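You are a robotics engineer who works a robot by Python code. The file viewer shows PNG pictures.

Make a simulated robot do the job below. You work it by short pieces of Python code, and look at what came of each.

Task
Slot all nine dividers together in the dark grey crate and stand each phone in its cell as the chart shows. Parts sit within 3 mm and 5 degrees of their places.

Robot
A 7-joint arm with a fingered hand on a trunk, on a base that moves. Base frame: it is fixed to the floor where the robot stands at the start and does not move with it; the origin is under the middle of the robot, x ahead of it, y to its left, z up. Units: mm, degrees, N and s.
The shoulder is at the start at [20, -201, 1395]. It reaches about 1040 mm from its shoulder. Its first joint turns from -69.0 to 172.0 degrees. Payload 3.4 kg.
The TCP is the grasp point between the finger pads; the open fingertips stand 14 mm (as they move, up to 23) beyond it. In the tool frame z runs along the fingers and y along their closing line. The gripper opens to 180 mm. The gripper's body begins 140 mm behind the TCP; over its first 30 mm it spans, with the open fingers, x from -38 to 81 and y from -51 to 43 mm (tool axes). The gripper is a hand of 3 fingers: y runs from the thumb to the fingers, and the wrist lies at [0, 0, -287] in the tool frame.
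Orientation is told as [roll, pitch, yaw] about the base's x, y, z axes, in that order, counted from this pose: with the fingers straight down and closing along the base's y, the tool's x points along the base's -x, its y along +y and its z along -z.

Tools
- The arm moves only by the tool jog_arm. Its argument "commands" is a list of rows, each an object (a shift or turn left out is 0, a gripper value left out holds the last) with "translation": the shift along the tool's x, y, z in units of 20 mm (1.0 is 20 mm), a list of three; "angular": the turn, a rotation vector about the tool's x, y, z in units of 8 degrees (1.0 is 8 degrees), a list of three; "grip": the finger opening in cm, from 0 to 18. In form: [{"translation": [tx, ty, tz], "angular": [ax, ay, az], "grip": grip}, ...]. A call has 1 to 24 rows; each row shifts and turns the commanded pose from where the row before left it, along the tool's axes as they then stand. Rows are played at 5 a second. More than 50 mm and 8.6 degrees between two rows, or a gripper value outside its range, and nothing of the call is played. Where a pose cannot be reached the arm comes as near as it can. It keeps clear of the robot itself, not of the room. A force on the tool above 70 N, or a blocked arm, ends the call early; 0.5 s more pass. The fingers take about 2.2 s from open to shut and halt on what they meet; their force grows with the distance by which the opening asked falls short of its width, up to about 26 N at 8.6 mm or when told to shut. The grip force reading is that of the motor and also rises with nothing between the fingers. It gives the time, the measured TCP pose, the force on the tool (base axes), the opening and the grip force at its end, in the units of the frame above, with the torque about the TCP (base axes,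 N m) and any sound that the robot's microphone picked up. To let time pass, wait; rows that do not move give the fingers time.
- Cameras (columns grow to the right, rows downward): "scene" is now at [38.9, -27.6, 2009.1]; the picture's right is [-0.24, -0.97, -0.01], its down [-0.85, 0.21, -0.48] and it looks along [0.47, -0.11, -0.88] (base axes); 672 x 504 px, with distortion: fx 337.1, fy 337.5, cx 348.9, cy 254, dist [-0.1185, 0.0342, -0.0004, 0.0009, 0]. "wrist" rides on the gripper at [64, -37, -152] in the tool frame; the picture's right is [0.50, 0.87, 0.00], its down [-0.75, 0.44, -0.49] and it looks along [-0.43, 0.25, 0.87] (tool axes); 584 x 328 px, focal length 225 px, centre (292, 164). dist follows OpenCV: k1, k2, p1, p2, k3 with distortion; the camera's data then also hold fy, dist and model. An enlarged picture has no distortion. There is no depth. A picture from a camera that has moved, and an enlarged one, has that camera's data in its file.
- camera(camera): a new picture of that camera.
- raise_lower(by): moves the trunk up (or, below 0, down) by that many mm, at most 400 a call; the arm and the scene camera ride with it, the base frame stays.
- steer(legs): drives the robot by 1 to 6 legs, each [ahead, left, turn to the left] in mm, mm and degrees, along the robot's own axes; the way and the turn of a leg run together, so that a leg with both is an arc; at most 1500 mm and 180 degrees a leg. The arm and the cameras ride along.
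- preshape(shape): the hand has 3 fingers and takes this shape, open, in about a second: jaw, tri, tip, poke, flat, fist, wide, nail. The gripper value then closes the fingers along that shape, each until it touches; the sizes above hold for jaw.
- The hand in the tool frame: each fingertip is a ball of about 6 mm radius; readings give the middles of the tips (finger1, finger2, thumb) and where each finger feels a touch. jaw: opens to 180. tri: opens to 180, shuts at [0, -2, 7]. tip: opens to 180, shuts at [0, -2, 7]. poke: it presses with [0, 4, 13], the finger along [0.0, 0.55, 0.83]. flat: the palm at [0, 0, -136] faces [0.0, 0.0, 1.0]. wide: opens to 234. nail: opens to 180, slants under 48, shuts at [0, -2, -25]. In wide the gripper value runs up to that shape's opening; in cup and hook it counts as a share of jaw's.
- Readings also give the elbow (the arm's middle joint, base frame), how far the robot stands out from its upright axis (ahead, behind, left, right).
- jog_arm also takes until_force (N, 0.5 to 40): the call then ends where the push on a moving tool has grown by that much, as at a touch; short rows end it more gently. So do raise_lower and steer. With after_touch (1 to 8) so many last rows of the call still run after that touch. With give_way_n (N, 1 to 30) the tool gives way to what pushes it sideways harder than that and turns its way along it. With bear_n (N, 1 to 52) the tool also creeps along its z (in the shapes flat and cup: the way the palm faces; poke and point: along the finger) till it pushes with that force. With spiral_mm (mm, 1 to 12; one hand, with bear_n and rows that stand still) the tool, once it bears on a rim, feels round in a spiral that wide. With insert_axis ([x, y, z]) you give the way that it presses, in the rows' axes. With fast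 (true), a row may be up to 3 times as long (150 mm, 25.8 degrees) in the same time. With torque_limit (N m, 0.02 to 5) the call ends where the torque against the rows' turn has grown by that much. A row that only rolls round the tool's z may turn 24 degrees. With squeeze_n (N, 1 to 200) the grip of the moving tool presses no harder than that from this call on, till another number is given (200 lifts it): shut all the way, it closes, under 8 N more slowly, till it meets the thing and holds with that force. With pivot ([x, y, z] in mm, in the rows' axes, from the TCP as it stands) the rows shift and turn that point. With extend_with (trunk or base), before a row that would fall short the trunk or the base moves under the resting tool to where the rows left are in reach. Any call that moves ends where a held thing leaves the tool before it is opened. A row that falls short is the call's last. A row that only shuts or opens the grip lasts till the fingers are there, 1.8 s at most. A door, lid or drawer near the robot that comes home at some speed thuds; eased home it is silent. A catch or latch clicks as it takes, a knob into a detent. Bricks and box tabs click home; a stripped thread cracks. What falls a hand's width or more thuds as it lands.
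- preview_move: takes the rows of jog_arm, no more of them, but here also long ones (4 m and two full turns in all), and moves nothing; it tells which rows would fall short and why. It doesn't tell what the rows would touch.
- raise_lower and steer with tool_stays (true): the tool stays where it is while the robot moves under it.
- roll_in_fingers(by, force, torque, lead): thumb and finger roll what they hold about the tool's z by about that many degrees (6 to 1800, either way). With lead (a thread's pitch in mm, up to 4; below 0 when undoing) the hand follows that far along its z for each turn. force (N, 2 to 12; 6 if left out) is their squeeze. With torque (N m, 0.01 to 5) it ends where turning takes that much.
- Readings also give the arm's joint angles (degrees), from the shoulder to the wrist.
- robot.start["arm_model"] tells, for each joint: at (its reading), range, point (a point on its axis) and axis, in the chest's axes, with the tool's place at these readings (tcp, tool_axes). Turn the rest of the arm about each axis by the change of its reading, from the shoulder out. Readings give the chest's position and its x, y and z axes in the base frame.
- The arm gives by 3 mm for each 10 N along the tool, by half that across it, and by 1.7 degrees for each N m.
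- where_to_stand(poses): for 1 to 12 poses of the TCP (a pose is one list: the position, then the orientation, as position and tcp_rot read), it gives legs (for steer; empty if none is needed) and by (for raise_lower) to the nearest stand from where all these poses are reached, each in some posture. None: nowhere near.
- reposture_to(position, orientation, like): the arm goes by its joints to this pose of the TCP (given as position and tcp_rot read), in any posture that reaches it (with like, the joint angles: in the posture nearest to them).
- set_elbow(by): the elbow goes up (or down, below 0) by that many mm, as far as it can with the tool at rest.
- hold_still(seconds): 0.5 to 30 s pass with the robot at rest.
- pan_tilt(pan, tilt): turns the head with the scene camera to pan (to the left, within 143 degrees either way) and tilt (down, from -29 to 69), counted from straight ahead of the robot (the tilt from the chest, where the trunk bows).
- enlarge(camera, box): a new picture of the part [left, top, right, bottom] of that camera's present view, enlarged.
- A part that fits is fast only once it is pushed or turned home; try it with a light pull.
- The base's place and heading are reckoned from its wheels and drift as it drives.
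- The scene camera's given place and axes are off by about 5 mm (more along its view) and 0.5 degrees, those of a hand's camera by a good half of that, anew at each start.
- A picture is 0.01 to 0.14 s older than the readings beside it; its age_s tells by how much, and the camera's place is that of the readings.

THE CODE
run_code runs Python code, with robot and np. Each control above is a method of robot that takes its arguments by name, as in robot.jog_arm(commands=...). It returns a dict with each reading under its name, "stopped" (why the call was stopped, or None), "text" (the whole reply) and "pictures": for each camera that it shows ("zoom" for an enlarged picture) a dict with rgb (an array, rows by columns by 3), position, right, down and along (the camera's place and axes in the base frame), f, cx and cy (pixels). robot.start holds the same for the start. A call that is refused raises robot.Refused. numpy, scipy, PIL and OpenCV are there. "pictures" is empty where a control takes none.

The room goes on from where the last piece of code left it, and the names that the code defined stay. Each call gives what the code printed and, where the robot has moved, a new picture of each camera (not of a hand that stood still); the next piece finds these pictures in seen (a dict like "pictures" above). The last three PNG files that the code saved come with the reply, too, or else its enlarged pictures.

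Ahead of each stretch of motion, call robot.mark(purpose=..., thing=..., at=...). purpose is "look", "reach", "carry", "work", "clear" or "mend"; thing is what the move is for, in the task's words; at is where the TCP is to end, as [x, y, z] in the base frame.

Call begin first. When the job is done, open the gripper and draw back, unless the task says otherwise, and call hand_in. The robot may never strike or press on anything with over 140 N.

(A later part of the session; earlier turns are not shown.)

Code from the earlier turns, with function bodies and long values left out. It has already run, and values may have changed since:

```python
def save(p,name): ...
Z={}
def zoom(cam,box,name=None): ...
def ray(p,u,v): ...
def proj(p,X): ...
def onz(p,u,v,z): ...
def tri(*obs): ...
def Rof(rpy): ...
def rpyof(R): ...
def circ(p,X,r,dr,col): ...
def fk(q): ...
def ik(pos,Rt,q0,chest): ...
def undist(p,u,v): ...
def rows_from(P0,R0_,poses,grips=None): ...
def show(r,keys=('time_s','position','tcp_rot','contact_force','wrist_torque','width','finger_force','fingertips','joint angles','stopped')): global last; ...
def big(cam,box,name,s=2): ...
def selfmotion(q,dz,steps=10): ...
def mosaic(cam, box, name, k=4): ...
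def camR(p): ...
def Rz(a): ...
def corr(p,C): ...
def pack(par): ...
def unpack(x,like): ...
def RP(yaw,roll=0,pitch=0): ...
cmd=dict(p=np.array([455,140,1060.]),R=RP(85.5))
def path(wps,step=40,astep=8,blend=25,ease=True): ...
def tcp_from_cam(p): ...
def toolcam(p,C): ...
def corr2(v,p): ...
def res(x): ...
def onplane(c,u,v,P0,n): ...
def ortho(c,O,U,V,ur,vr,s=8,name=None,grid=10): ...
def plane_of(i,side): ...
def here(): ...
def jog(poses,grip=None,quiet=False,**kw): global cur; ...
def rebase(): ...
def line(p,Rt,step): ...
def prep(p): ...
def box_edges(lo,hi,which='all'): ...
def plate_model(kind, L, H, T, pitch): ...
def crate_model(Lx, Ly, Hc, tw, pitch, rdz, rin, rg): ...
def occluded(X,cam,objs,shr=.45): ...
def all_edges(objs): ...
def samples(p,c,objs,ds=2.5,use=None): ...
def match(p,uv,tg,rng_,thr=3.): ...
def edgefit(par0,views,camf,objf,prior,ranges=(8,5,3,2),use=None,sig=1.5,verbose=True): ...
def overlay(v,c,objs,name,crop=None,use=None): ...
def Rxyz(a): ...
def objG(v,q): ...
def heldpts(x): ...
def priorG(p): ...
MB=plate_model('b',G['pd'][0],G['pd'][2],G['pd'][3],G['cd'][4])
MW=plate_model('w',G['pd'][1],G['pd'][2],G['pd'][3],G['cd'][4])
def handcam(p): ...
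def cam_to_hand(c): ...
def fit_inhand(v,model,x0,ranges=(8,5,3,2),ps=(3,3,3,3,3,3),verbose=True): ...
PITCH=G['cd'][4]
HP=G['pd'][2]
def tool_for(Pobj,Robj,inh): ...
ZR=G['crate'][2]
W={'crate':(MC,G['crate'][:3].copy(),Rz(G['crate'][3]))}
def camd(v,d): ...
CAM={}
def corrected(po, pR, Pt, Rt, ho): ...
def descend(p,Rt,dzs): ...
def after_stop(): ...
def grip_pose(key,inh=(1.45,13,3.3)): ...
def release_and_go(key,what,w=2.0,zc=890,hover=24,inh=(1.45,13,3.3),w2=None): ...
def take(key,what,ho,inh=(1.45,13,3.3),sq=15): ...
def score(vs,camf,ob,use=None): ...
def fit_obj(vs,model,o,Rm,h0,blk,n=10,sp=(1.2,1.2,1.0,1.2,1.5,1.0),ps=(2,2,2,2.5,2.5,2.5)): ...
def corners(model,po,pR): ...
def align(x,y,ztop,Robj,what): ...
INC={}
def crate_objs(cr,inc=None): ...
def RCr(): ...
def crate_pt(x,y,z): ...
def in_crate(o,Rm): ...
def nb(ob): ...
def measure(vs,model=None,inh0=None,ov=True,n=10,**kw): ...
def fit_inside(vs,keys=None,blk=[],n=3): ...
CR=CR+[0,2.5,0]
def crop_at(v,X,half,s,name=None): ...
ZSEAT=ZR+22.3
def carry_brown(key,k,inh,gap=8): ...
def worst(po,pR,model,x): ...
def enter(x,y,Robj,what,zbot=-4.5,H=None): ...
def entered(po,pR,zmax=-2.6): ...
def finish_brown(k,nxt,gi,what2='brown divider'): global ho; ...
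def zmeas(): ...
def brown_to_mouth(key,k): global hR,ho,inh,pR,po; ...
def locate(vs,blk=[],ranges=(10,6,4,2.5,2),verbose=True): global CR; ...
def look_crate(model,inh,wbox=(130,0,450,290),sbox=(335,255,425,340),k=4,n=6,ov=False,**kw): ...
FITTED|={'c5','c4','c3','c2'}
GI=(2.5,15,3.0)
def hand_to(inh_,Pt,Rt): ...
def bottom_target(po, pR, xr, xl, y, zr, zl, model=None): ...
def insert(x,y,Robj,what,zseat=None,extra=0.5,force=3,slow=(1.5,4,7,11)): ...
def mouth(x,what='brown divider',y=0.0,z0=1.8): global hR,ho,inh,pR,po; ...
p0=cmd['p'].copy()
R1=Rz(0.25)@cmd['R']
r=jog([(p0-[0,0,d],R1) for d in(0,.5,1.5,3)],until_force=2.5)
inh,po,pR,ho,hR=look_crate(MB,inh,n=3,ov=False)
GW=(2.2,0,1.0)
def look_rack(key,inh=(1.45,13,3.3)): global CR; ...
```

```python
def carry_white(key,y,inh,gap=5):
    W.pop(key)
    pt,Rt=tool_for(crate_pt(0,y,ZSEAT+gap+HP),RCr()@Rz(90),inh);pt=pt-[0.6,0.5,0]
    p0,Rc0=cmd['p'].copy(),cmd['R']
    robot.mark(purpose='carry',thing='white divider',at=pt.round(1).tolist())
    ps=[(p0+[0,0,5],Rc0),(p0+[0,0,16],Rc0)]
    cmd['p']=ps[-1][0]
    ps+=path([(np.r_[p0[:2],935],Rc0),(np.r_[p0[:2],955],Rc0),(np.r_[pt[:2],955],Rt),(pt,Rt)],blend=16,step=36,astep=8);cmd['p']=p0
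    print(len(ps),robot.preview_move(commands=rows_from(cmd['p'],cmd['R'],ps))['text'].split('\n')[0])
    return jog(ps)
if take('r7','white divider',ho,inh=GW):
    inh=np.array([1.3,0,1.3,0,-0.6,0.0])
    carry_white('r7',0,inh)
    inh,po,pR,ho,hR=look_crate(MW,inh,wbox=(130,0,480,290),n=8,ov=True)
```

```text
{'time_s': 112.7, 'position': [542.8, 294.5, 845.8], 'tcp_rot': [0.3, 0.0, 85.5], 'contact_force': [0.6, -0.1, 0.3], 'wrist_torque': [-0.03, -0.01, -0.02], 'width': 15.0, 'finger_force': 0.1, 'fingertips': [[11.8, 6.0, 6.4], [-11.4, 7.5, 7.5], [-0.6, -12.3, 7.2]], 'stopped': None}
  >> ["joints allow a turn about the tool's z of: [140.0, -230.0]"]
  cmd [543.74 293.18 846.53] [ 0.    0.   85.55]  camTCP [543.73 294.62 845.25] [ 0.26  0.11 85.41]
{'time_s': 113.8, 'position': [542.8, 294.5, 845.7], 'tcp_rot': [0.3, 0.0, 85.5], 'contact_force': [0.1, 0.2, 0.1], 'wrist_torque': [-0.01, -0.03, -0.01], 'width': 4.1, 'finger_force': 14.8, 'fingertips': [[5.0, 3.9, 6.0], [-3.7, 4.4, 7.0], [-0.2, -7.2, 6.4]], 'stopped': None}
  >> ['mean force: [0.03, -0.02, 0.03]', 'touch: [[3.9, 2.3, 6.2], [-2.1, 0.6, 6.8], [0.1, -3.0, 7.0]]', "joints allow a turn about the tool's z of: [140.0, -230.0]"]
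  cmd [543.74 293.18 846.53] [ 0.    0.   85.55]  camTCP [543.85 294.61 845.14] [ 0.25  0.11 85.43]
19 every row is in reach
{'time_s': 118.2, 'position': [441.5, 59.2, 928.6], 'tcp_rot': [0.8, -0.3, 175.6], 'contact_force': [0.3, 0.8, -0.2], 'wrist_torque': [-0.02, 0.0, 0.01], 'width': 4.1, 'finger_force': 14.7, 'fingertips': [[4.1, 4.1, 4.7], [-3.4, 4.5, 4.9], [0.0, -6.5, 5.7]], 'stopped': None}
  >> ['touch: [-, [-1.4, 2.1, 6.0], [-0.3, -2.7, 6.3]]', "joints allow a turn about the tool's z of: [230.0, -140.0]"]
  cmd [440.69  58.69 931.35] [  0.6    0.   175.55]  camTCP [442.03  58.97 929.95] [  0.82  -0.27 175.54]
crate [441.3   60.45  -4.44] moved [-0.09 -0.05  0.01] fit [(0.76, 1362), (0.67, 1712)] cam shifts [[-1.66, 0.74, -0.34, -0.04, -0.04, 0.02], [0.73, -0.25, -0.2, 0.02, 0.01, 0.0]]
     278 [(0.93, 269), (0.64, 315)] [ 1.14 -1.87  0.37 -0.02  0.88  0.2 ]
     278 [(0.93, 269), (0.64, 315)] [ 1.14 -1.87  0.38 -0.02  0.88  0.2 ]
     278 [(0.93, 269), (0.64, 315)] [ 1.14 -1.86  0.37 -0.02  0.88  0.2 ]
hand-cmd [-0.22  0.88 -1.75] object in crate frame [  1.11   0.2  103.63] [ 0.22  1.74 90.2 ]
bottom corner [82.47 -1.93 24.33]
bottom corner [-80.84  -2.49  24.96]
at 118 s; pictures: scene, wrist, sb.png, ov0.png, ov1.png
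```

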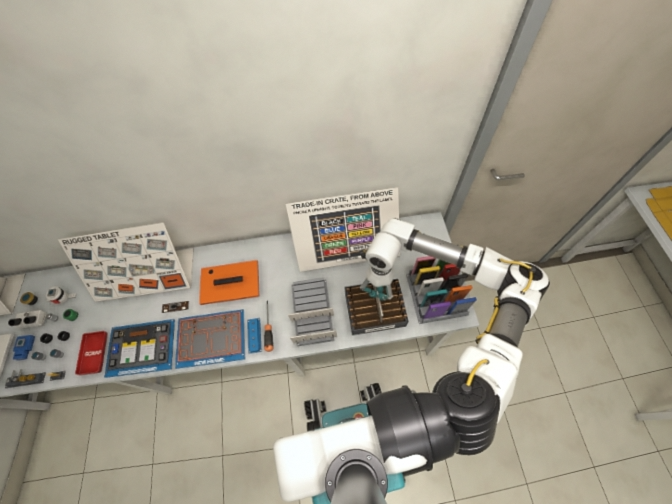

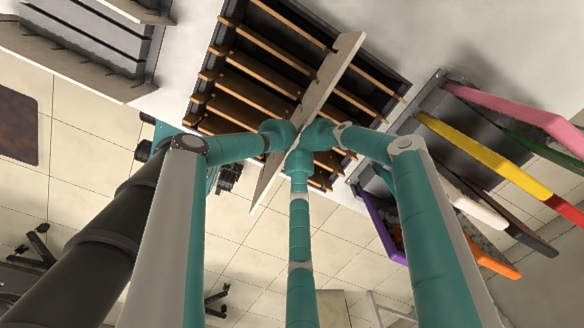

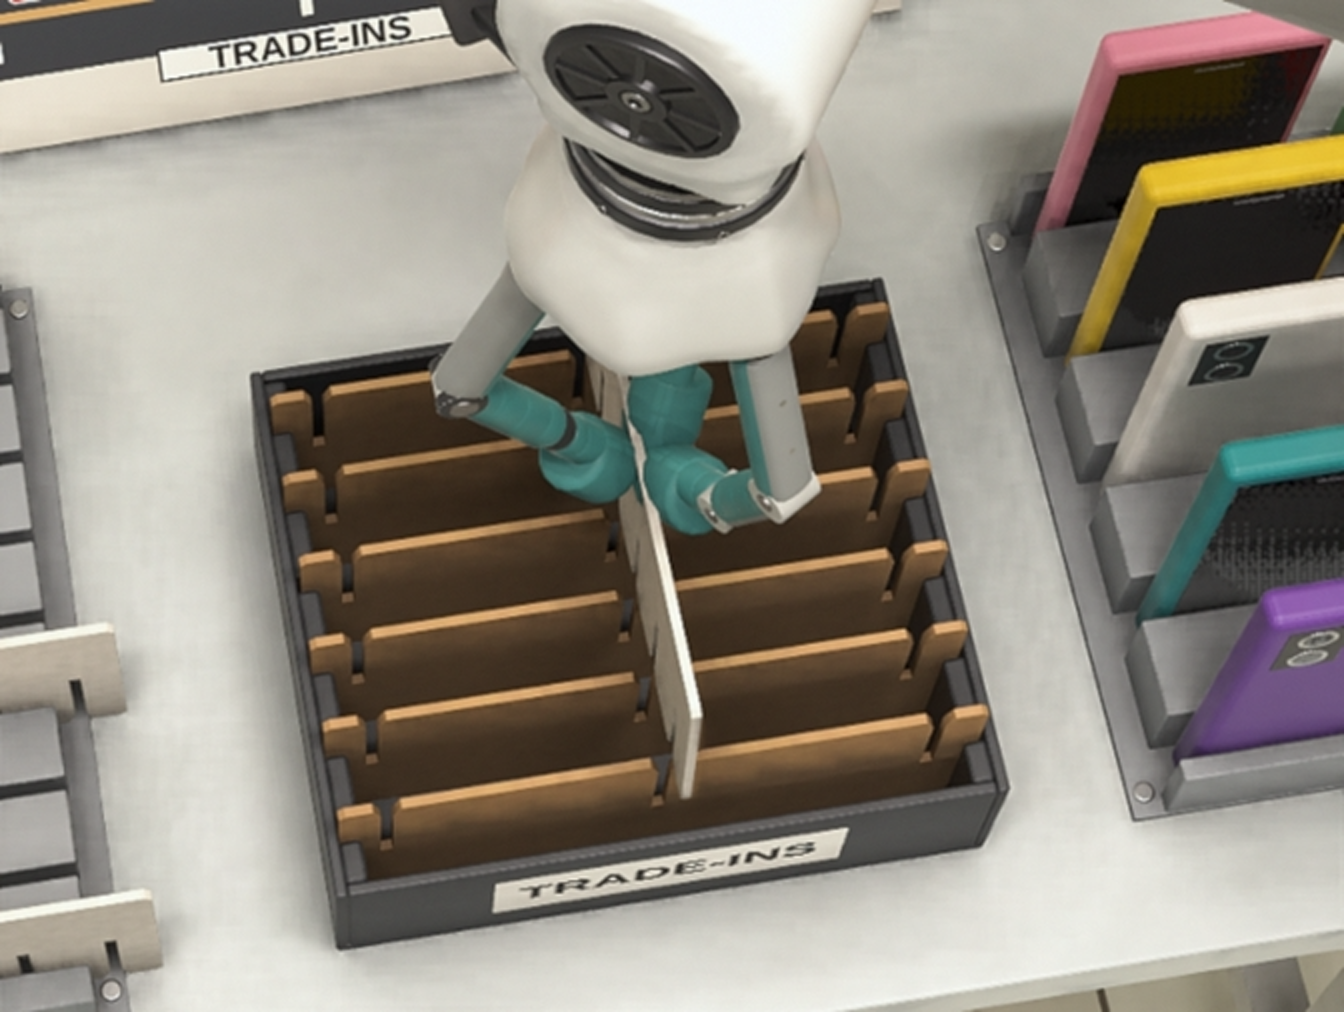

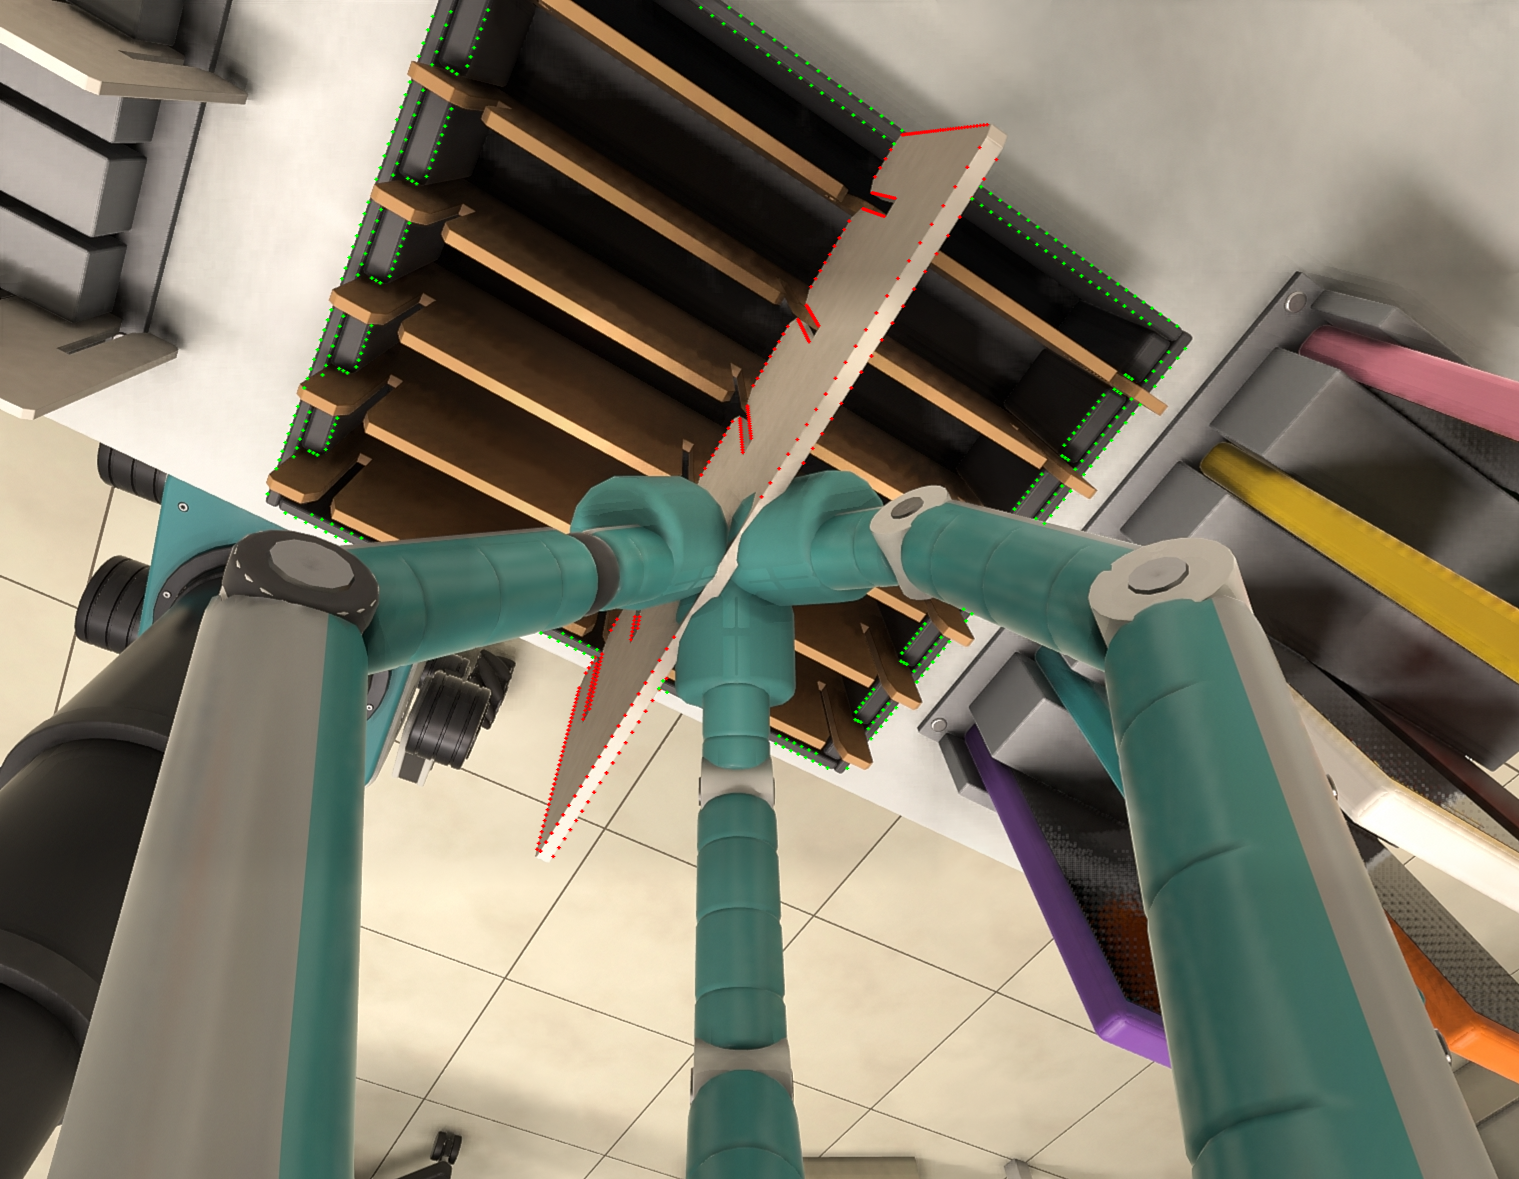

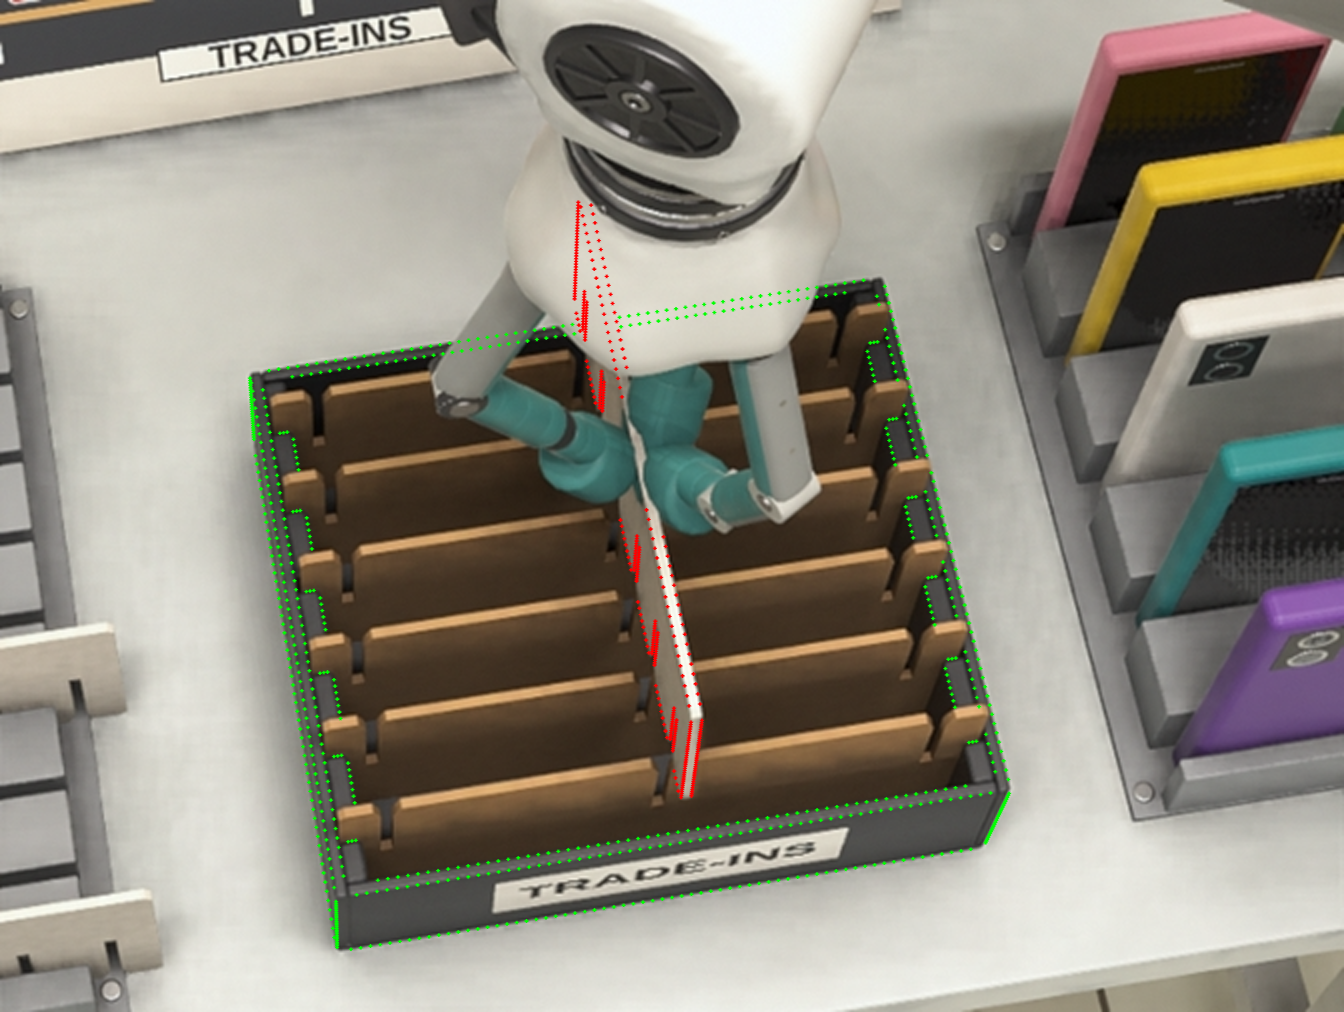

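```python
mosaic('wrist',(330,40,584,300),'wph1',4);CAM['wph1']=dict(Z['wph1']);CAM['wph1'].update({k:CAM['wb'][k] for k in('position','right','down','along')})
big('scene',[400,245,480,330],'sph1');CAM['sph1']=dict(Z['sph1']);CAM['sph1'].update({k:CAM['sb'][k] for k in('position','right','down','along')})
fit_inside(['wb','sb'],blk=nb([(MW,po,pR)]),n=2);FITTED|={'c1','c0'}
def brown_mean(): 
    a=np.array([INC['c%d'%k][1] for k in range(6)]);return np.mean(a[:,0]-(np.arange(6)-2.5)*PITCH),a[:,1].mean()
bx,by=brown_mean();print(bx,by)
def white_go(y,ztop,first=2,force=3,step=6):
    bx,by=brown_mean();z0=zmeas()
    p1,R1=corrected(po,pR,crate_pt(bx*.5,y+by,po[2]),RCr()@Rz(90),ho);D=po[2]-ztop;print('shift',p1-cmd['p'],rpyof(R1))
    robot.mark(purpose='carry',thing='white divider',at=(p1-[0,0,D]).round(1).tolist())
    n=max(2,int(np.ceil((D-2)/step)))
    r=jog(descend(p1,R1,list(np.linspace(0,2,first+1)[1:])+list(np.linspace(2,D,n+1)[1:])),until_force=force)
    if r['stopped']:after_stop()
    print('went',z0-zmeas(),'of',D);return not r['stopped']
white_go(0,ZR+3.5+HP)
inh,po,pR,ho,hR=look_crate(MW,inh,wbox=(130,0,480,290),n=3)
```

```text
186 [(0.87, 233), (0.54, 224)] [66.6   0.16 22.29 -0.01 -0.09 -0.03]
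     185 [(0.87, 233), (0.53, 224)] [66.6   0.17 22.3   0.04 -0.09 -0.03]
     250 [(0.85, 292), (0.82, 171)] [39.81  0.57 22.35 -0.01  0.08 -0.01]
     250 [(0.85, 292), (0.82, 171)] [39.81  0.57 22.36 -0.01  0.08 -0.01]
     227 [(0.92, 201), (0.83, 194)] [12.94 -0.45 22.27 -0.01  0.   -0.03]
     227 [(0.92, 201), (0.83, 193)] [12.94 -0.45 22.27 -0.02  0.   -0.03]
     243 [(0.88, 189), (0.88, 230)] [-13.86   0.76  22.18  -0.05  -0.05  -0.03]
     220 [(0.61, 186), (0.86, 292)] [-13.86   0.54  22.21  -0.08  -1.93  -0.04]
     244 [(0.88, 141), (0.87, 284)] [-39.91   0.83  22.12  -0.08   0.15  -0.02]
     213 [(0.81, 177), (0.84, 225)] [-39.9    1.    22.11   0.     1.81  -0.02]
     204 [(0.89, 112), (0.89, 234)] [-67.01   0.81  22.12  -0.03   0.23   0.14]
     204 [(0.88, 112), (0.89, 234)] [-67.01   0.81  22.12  -0.03   0.23   0.14]
-0.2367811113405125 0.4466397285560455
shift [-1.21  0.36 -0.04] [ -1.14   0.21 175.35]
{'time_s': 120.0, 'position': [438.0, 57.6, 906.8], 'tcp_rot': [-0.9, -0.2, 175.6], 'contact_force': [-0.5, -0.5, -0.5], 'wrist_torque': [0.01, 0.03, -0.07], 'width': 4.1, 'finger_force': 15.0, 'fingertips': [[4.1, 4.1, 4.7], [-3.4, 4.5, 4.9], [0.0, -6.5, 5.7]], 'stopped': None}
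  >> ['touch: [-, -, [0.1, -2.8, 6.1]]', "joints allow a turn about the tool's z of: [230.0, -140.0]"]
  cmd [439.48  59.05 910.2 ] [ -1.14   0.21 175.35]  camTCP [438.71  57.87 908.69] [ -0.95  -0.16 175.61]
went 21.531426680968366 of 21.10721962685352
crate [441.32  60.45  -4.43] moved [0.01 0.   0.01] fit [(0.85, 1619), (0.77, 2176)] cam shifts [[-0.65, 1.61, 0.61, -0.06, -0.03, -0.04], [0.68, -0.23, -0.06, 0.02, 0.01, 0.0]]
     260 [(0.95, 256), (0.62, 292)] [ 1.15 -1.85  0.55 -0.31  0.51 -0.05]
     259 [(0.95, 256), (0.62, 292)] [ 1.15 -1.85  0.55 -0.31  0.51 -0.05]
     9 [(0.42, 252), (0.23, 292)] [ 0.85 -3.75 -0.71  0.51 -3.27 -0.31]
hand-cmd [-1.35  0.31 -0.91] object in crate frame [-1.24 -0.2  83.55] [-0.18 -0.38 89.95]
bottom corner [80.66  0.25  4.78]
bottom corner [-82.65   0.4    4.27]
at 120 s; pictures: scene, wrist, sph1.png, wb.png, sb.png
```

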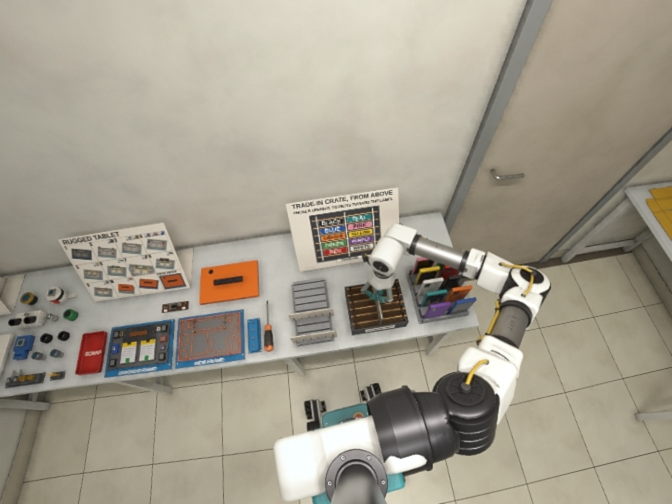

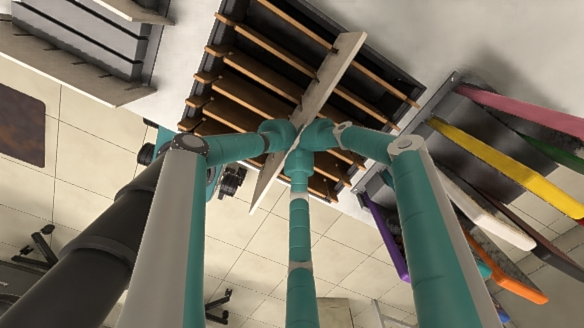

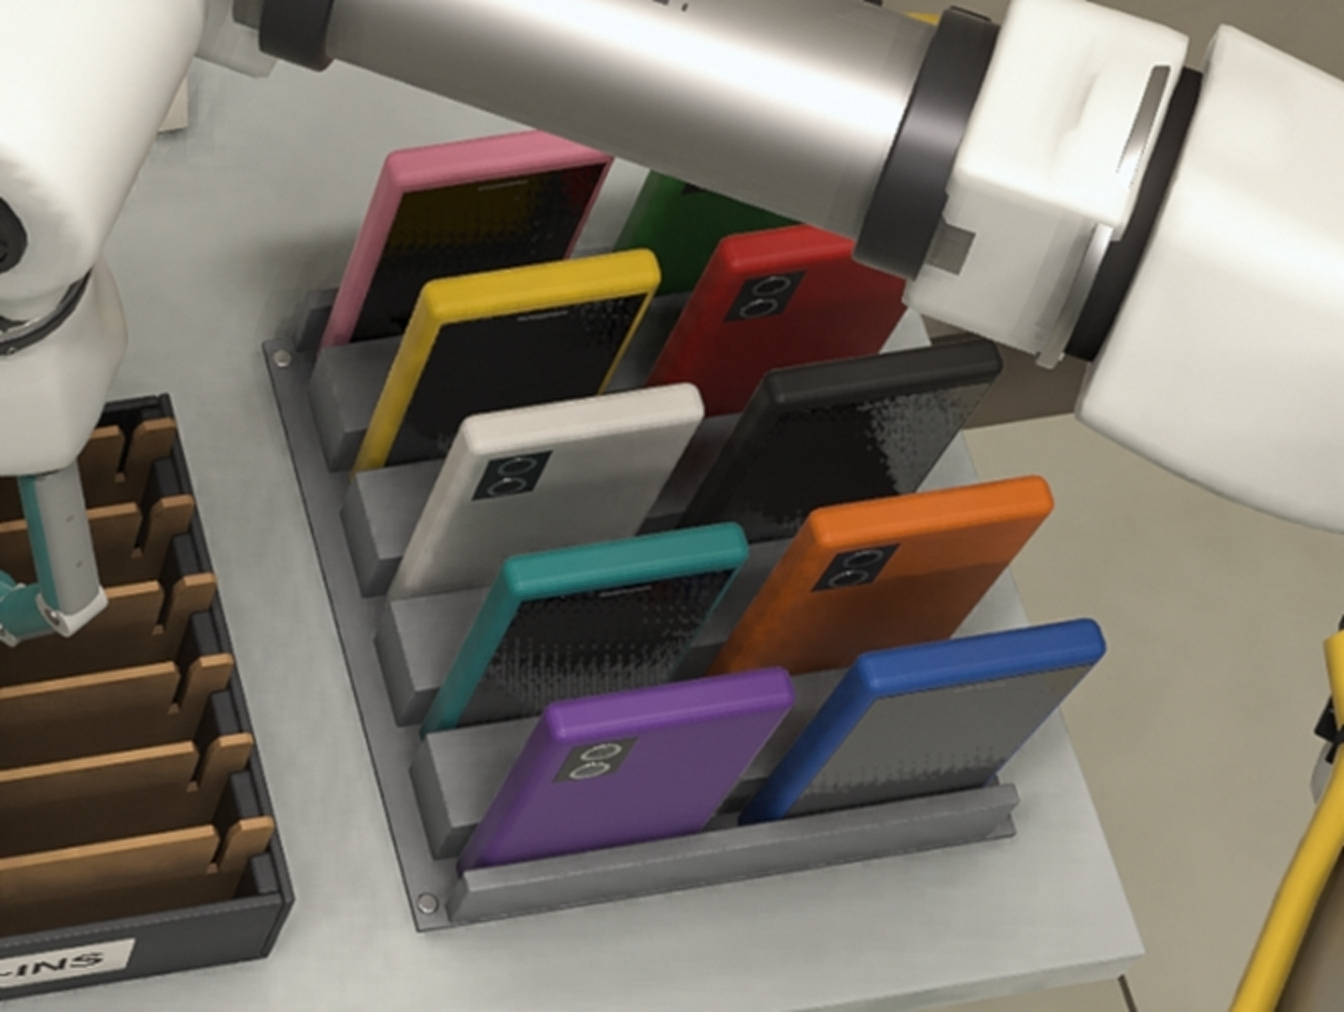

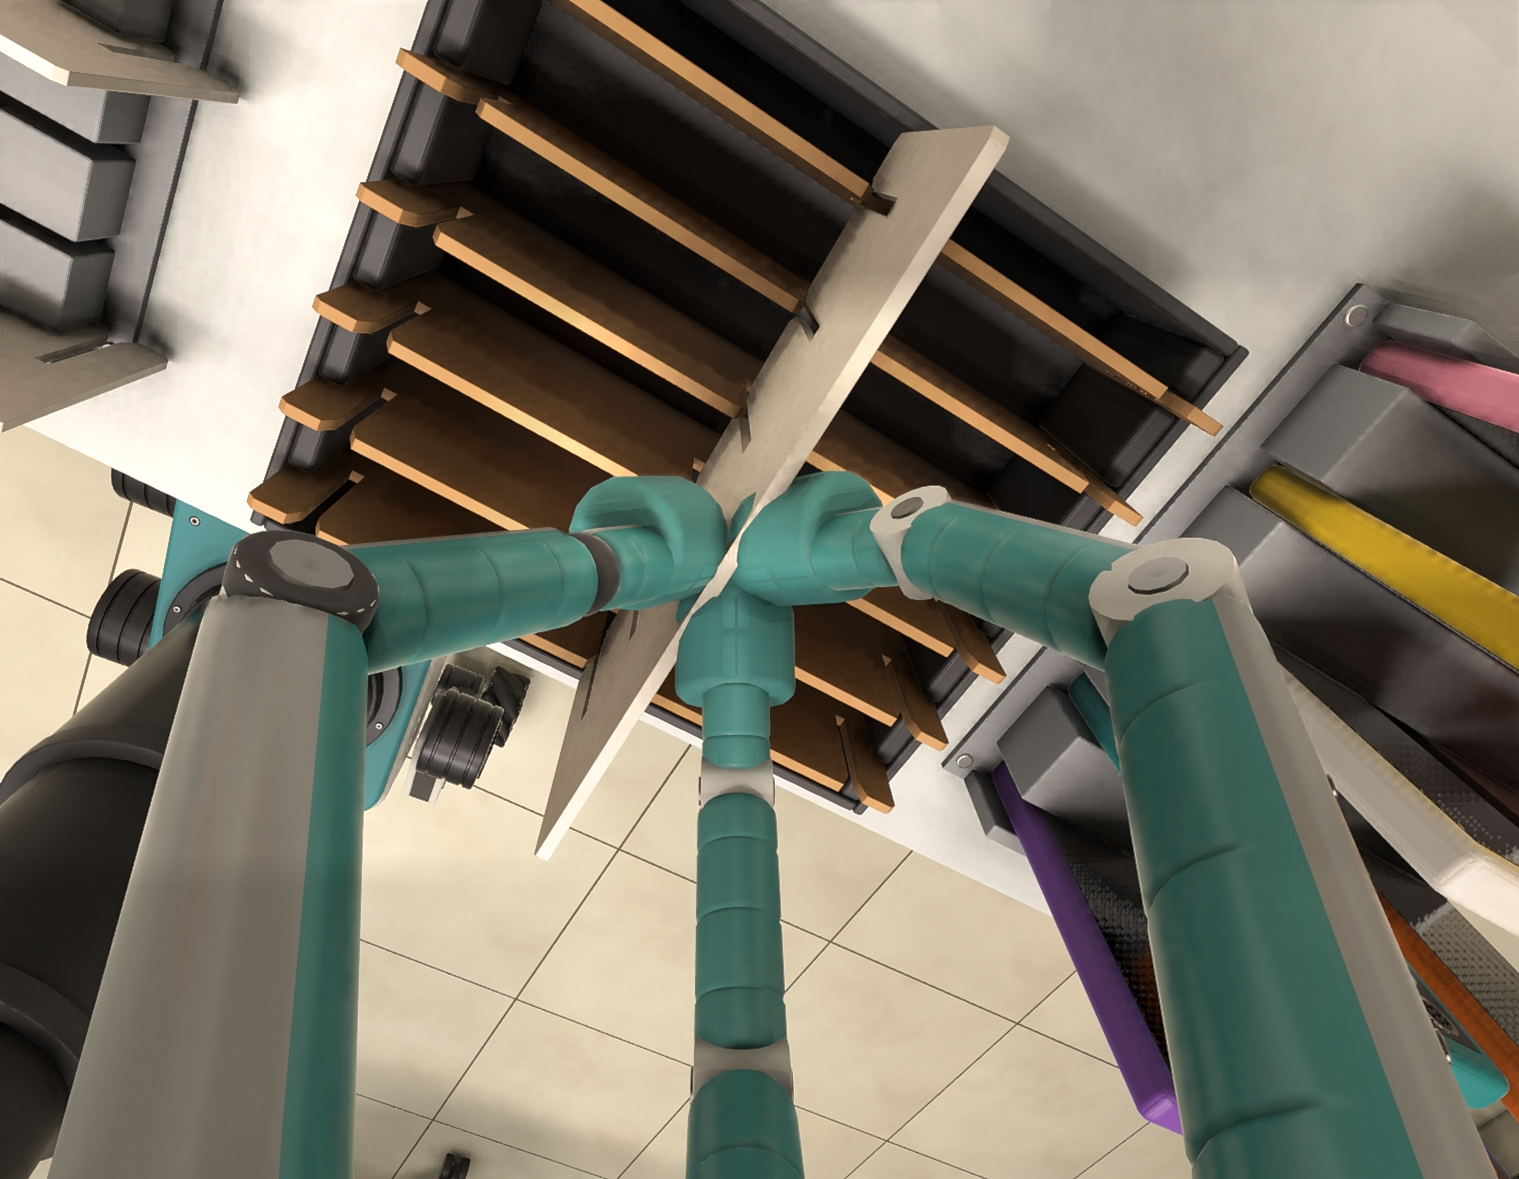

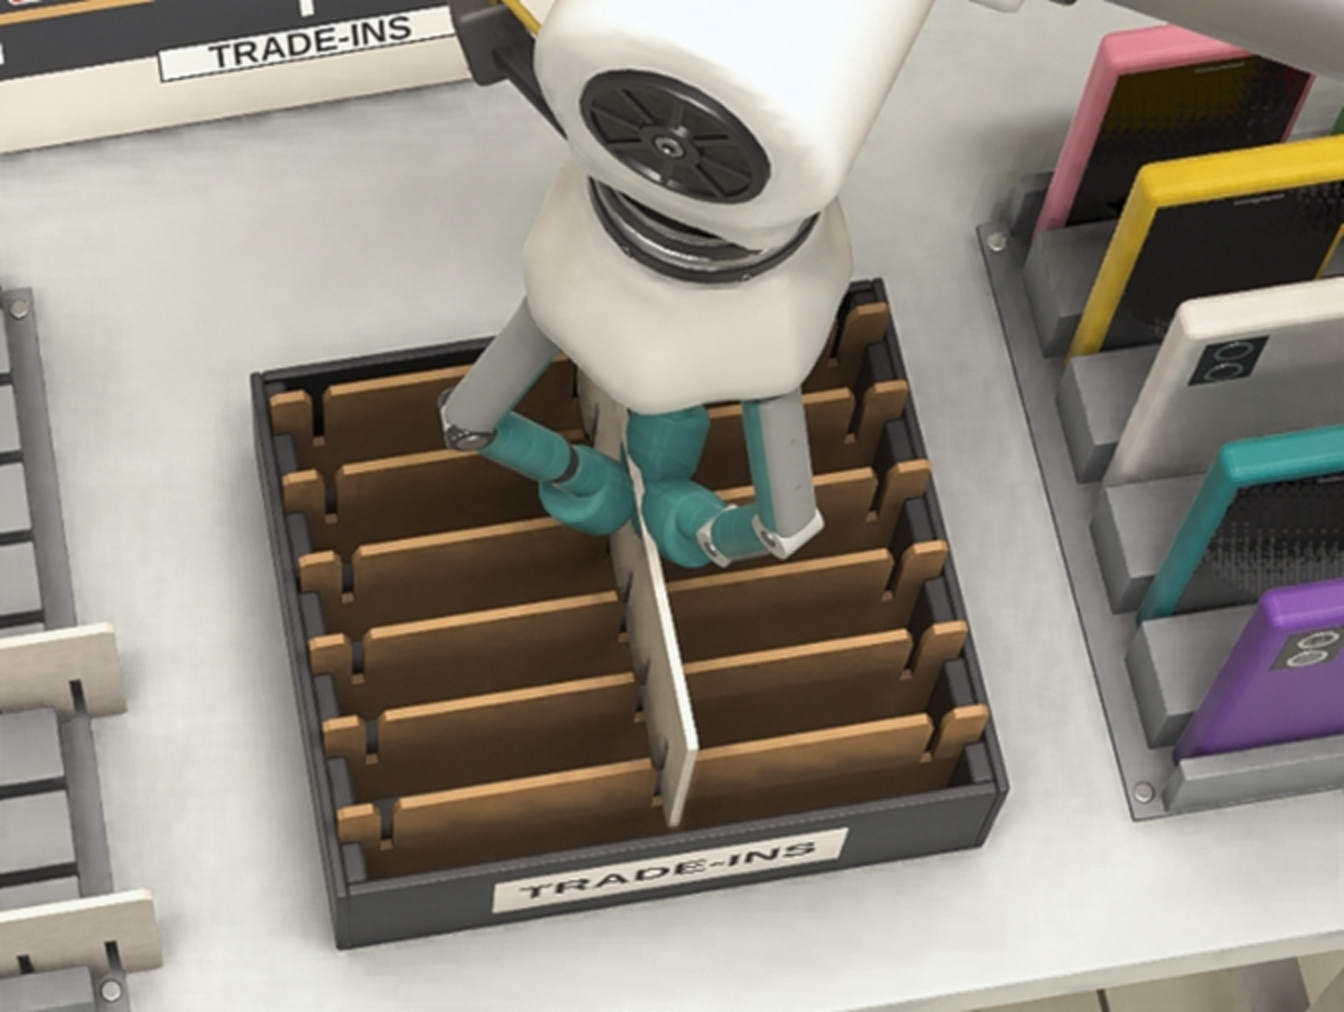

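```python
ok=white_go(0,ZSEAT+12,force=4,step=5)
inh,po,pR,ho,hR=look_crate(MW,inh,wbox=(130,0,480,290),n=3)
```

```text
shift [1.17 0.55 0.01] [ -0.76   0.03 175.4 ]
{'time_s': 122.9, 'position': [440.9, 59.1, 860.3], 'tcp_rot': [-0.9, -0.1, 175.6], 'contact_force': [-0.1, 0.4, 0.3], 'wrist_torque': [0.03, 0.0, -0.03], 'width': 4.1, 'finger_force': 14.8, 'fingertips': [[4.1, 4.1, 4.7], [-3.4, 4.5, 4.9], [0.0, -6.5, 5.7]], 'stopped': None}
  >> ['touch: [-, -, [-0.6, -2.6, 6.6]]', "joints allow a turn about the tool's z of: [250.0, -140.0]"]
  cmd [440.65  59.6  860.97] [ -0.76   0.03 175.4 ]  camTCP [441.21  59.26 861.17] [ -0.99  -0.17 175.63]
went 47.008731729741726 of 49.24722093919718
crate [441.57  60.58  -4.4 ] moved [0.25 0.13 0.03] fit [(0.59, 1537), (0.6, 2214)] cam shifts [[-2.79, 0.9, 0.68, -0.08, -0.54, -0.04], [0.56, -0.12, -0.58, 0.01, 0.0, 0.01]]
     126 [(0.89, 180), (0.41, 181)] [ 1.15 -2.18  0.38  0.85  1.06  0.  ]
     75 [(0.58, 182), (0.48, 132)] [ 0.84 -3.68 -1.04 -0.53  1.13  0.3 ]
     -6 [(0.38, 181), (0.18, 177)] [-0.26 -1.94  0.92  1.23  0.46  1.23]
hand-cmd [-0.81  0.39  0.34] object in crate frame [ 0.5   0.43 35.41] [ 0.49  0.1  90.  ]
bottom corner [ 81.48   0.28 -44.3 ]
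bottom corner [-81.83   0.29 -42.91]
at 123 s; pictures: scene, wrist, wb.png, sb.png
```

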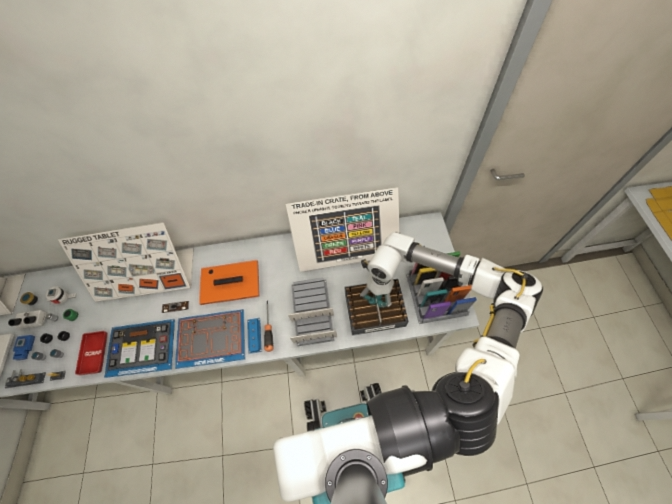

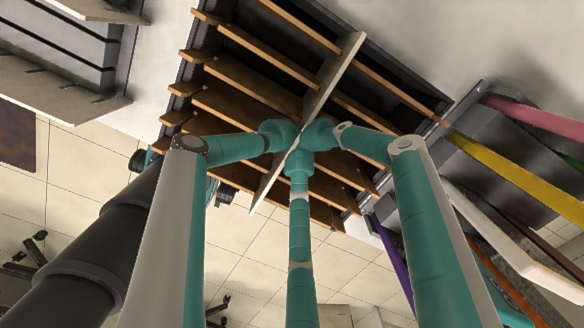

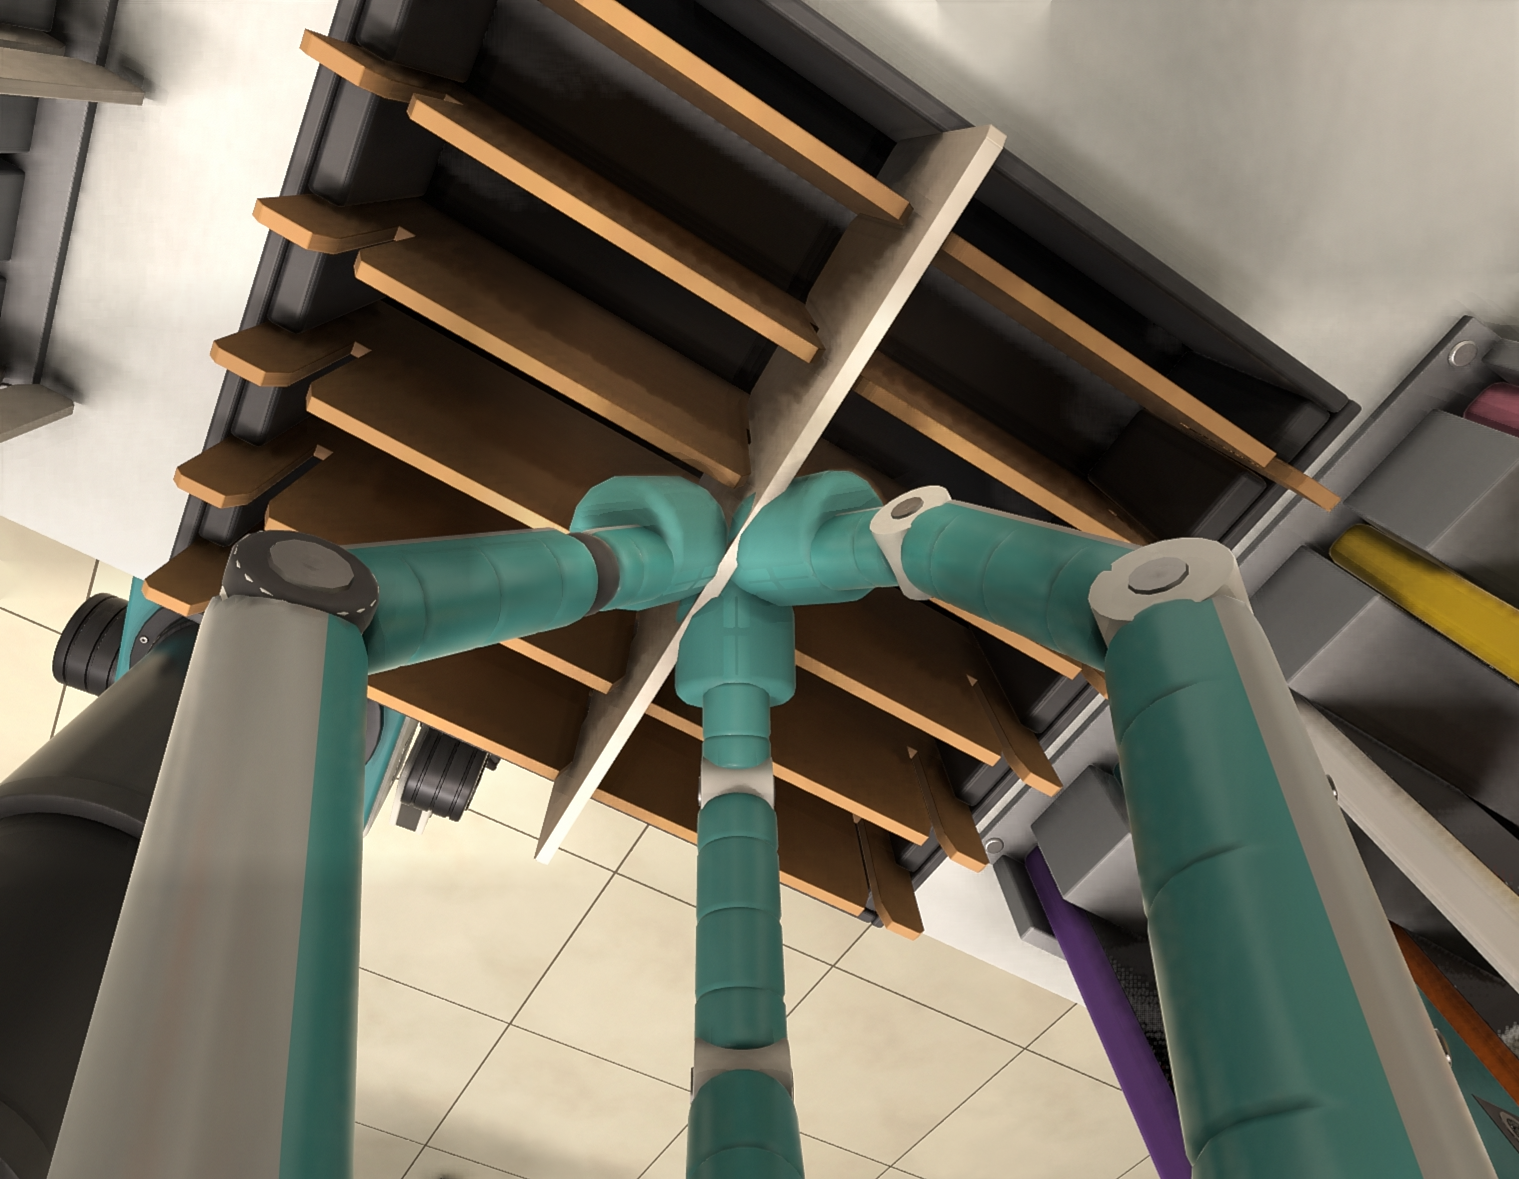

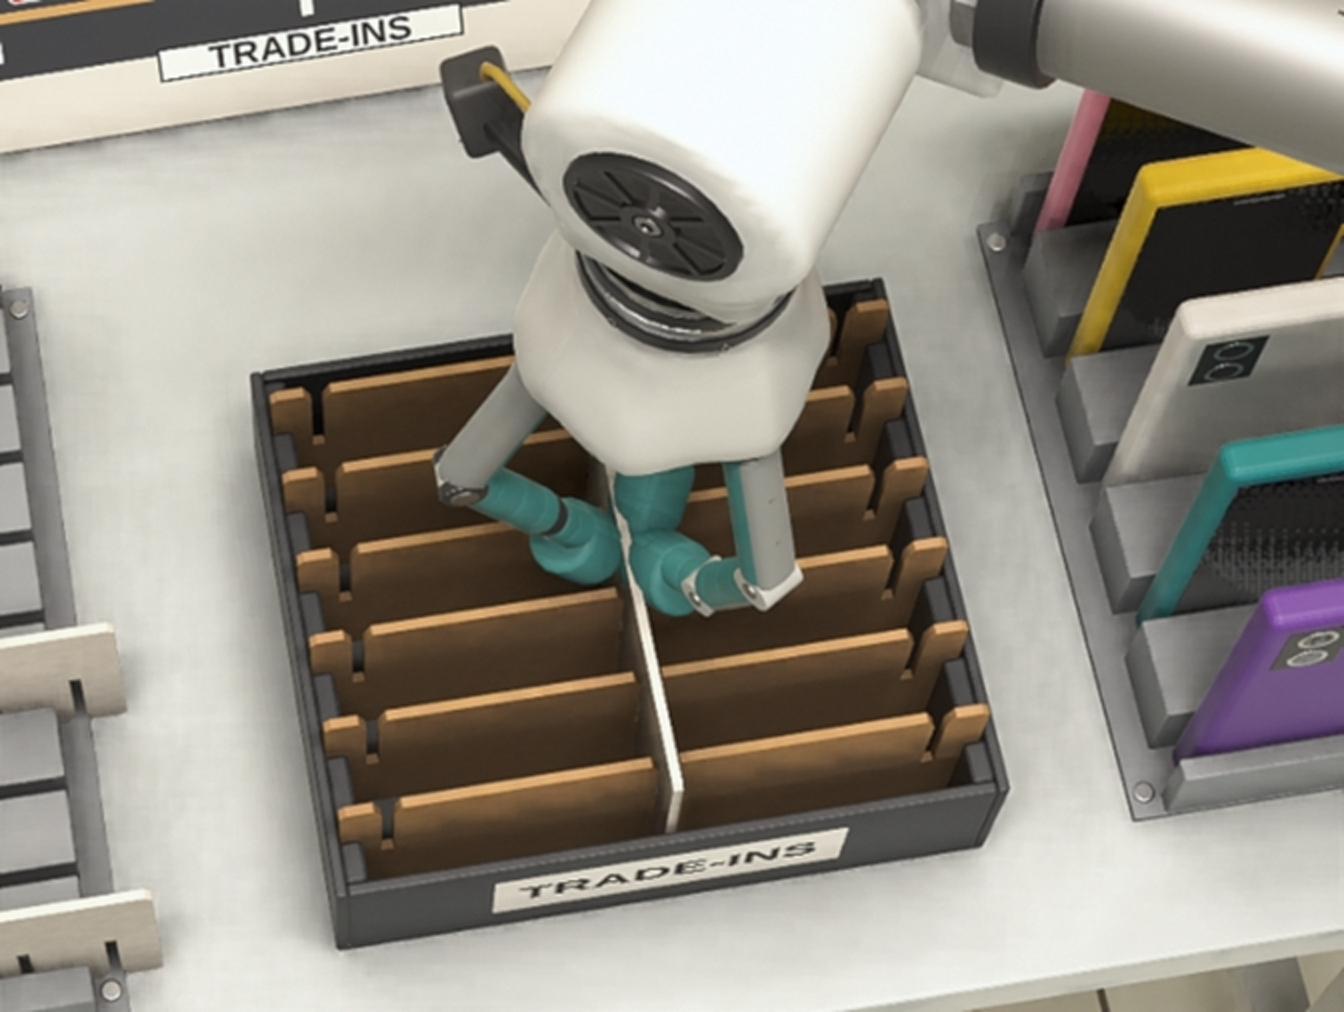

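```python
robot.mark(purpose='clear',thing='white divider',at=cmd['p'].round(1).tolist())
p0=cmd['p']-[0,0,1.0]
r=jog([(p0,cmd['R']),(p0,cmd['R'])],grip=[None,1.2])
big('scene',(335,255,425,340),'sb');mosaic('wrist',(130,0,480,290),'wb',3);
```

```text
{'time_s': 124.5, 'position': [441.8, 59.1, 860.5], 'tcp_rot': [-0.9, -0.1, 175.6], 'contact_force': [0.3, 0.0, 0.7], 'wrist_torque': [0.0, 0.0, 0.01], 'width': 11.9, 'finger_force': 0.0, 'fingertips': [[10.2, 6.7, 7.1], [-9.9, 5.6, 6.5], [0.4, -12.6, 6.6]], 'stopped': None}
  >> ["joints allow a turn about the tool's z of: [250.0, -140.0]"]
  cmd [440.65  59.6  859.97] [ -0.76   0.03 175.4 ]  camTCP [442.26  58.58 859.69] [ -0.93  -0.15 175.64]
at 124 s; pictures: scene, wrist, sb.png, wb.png
```

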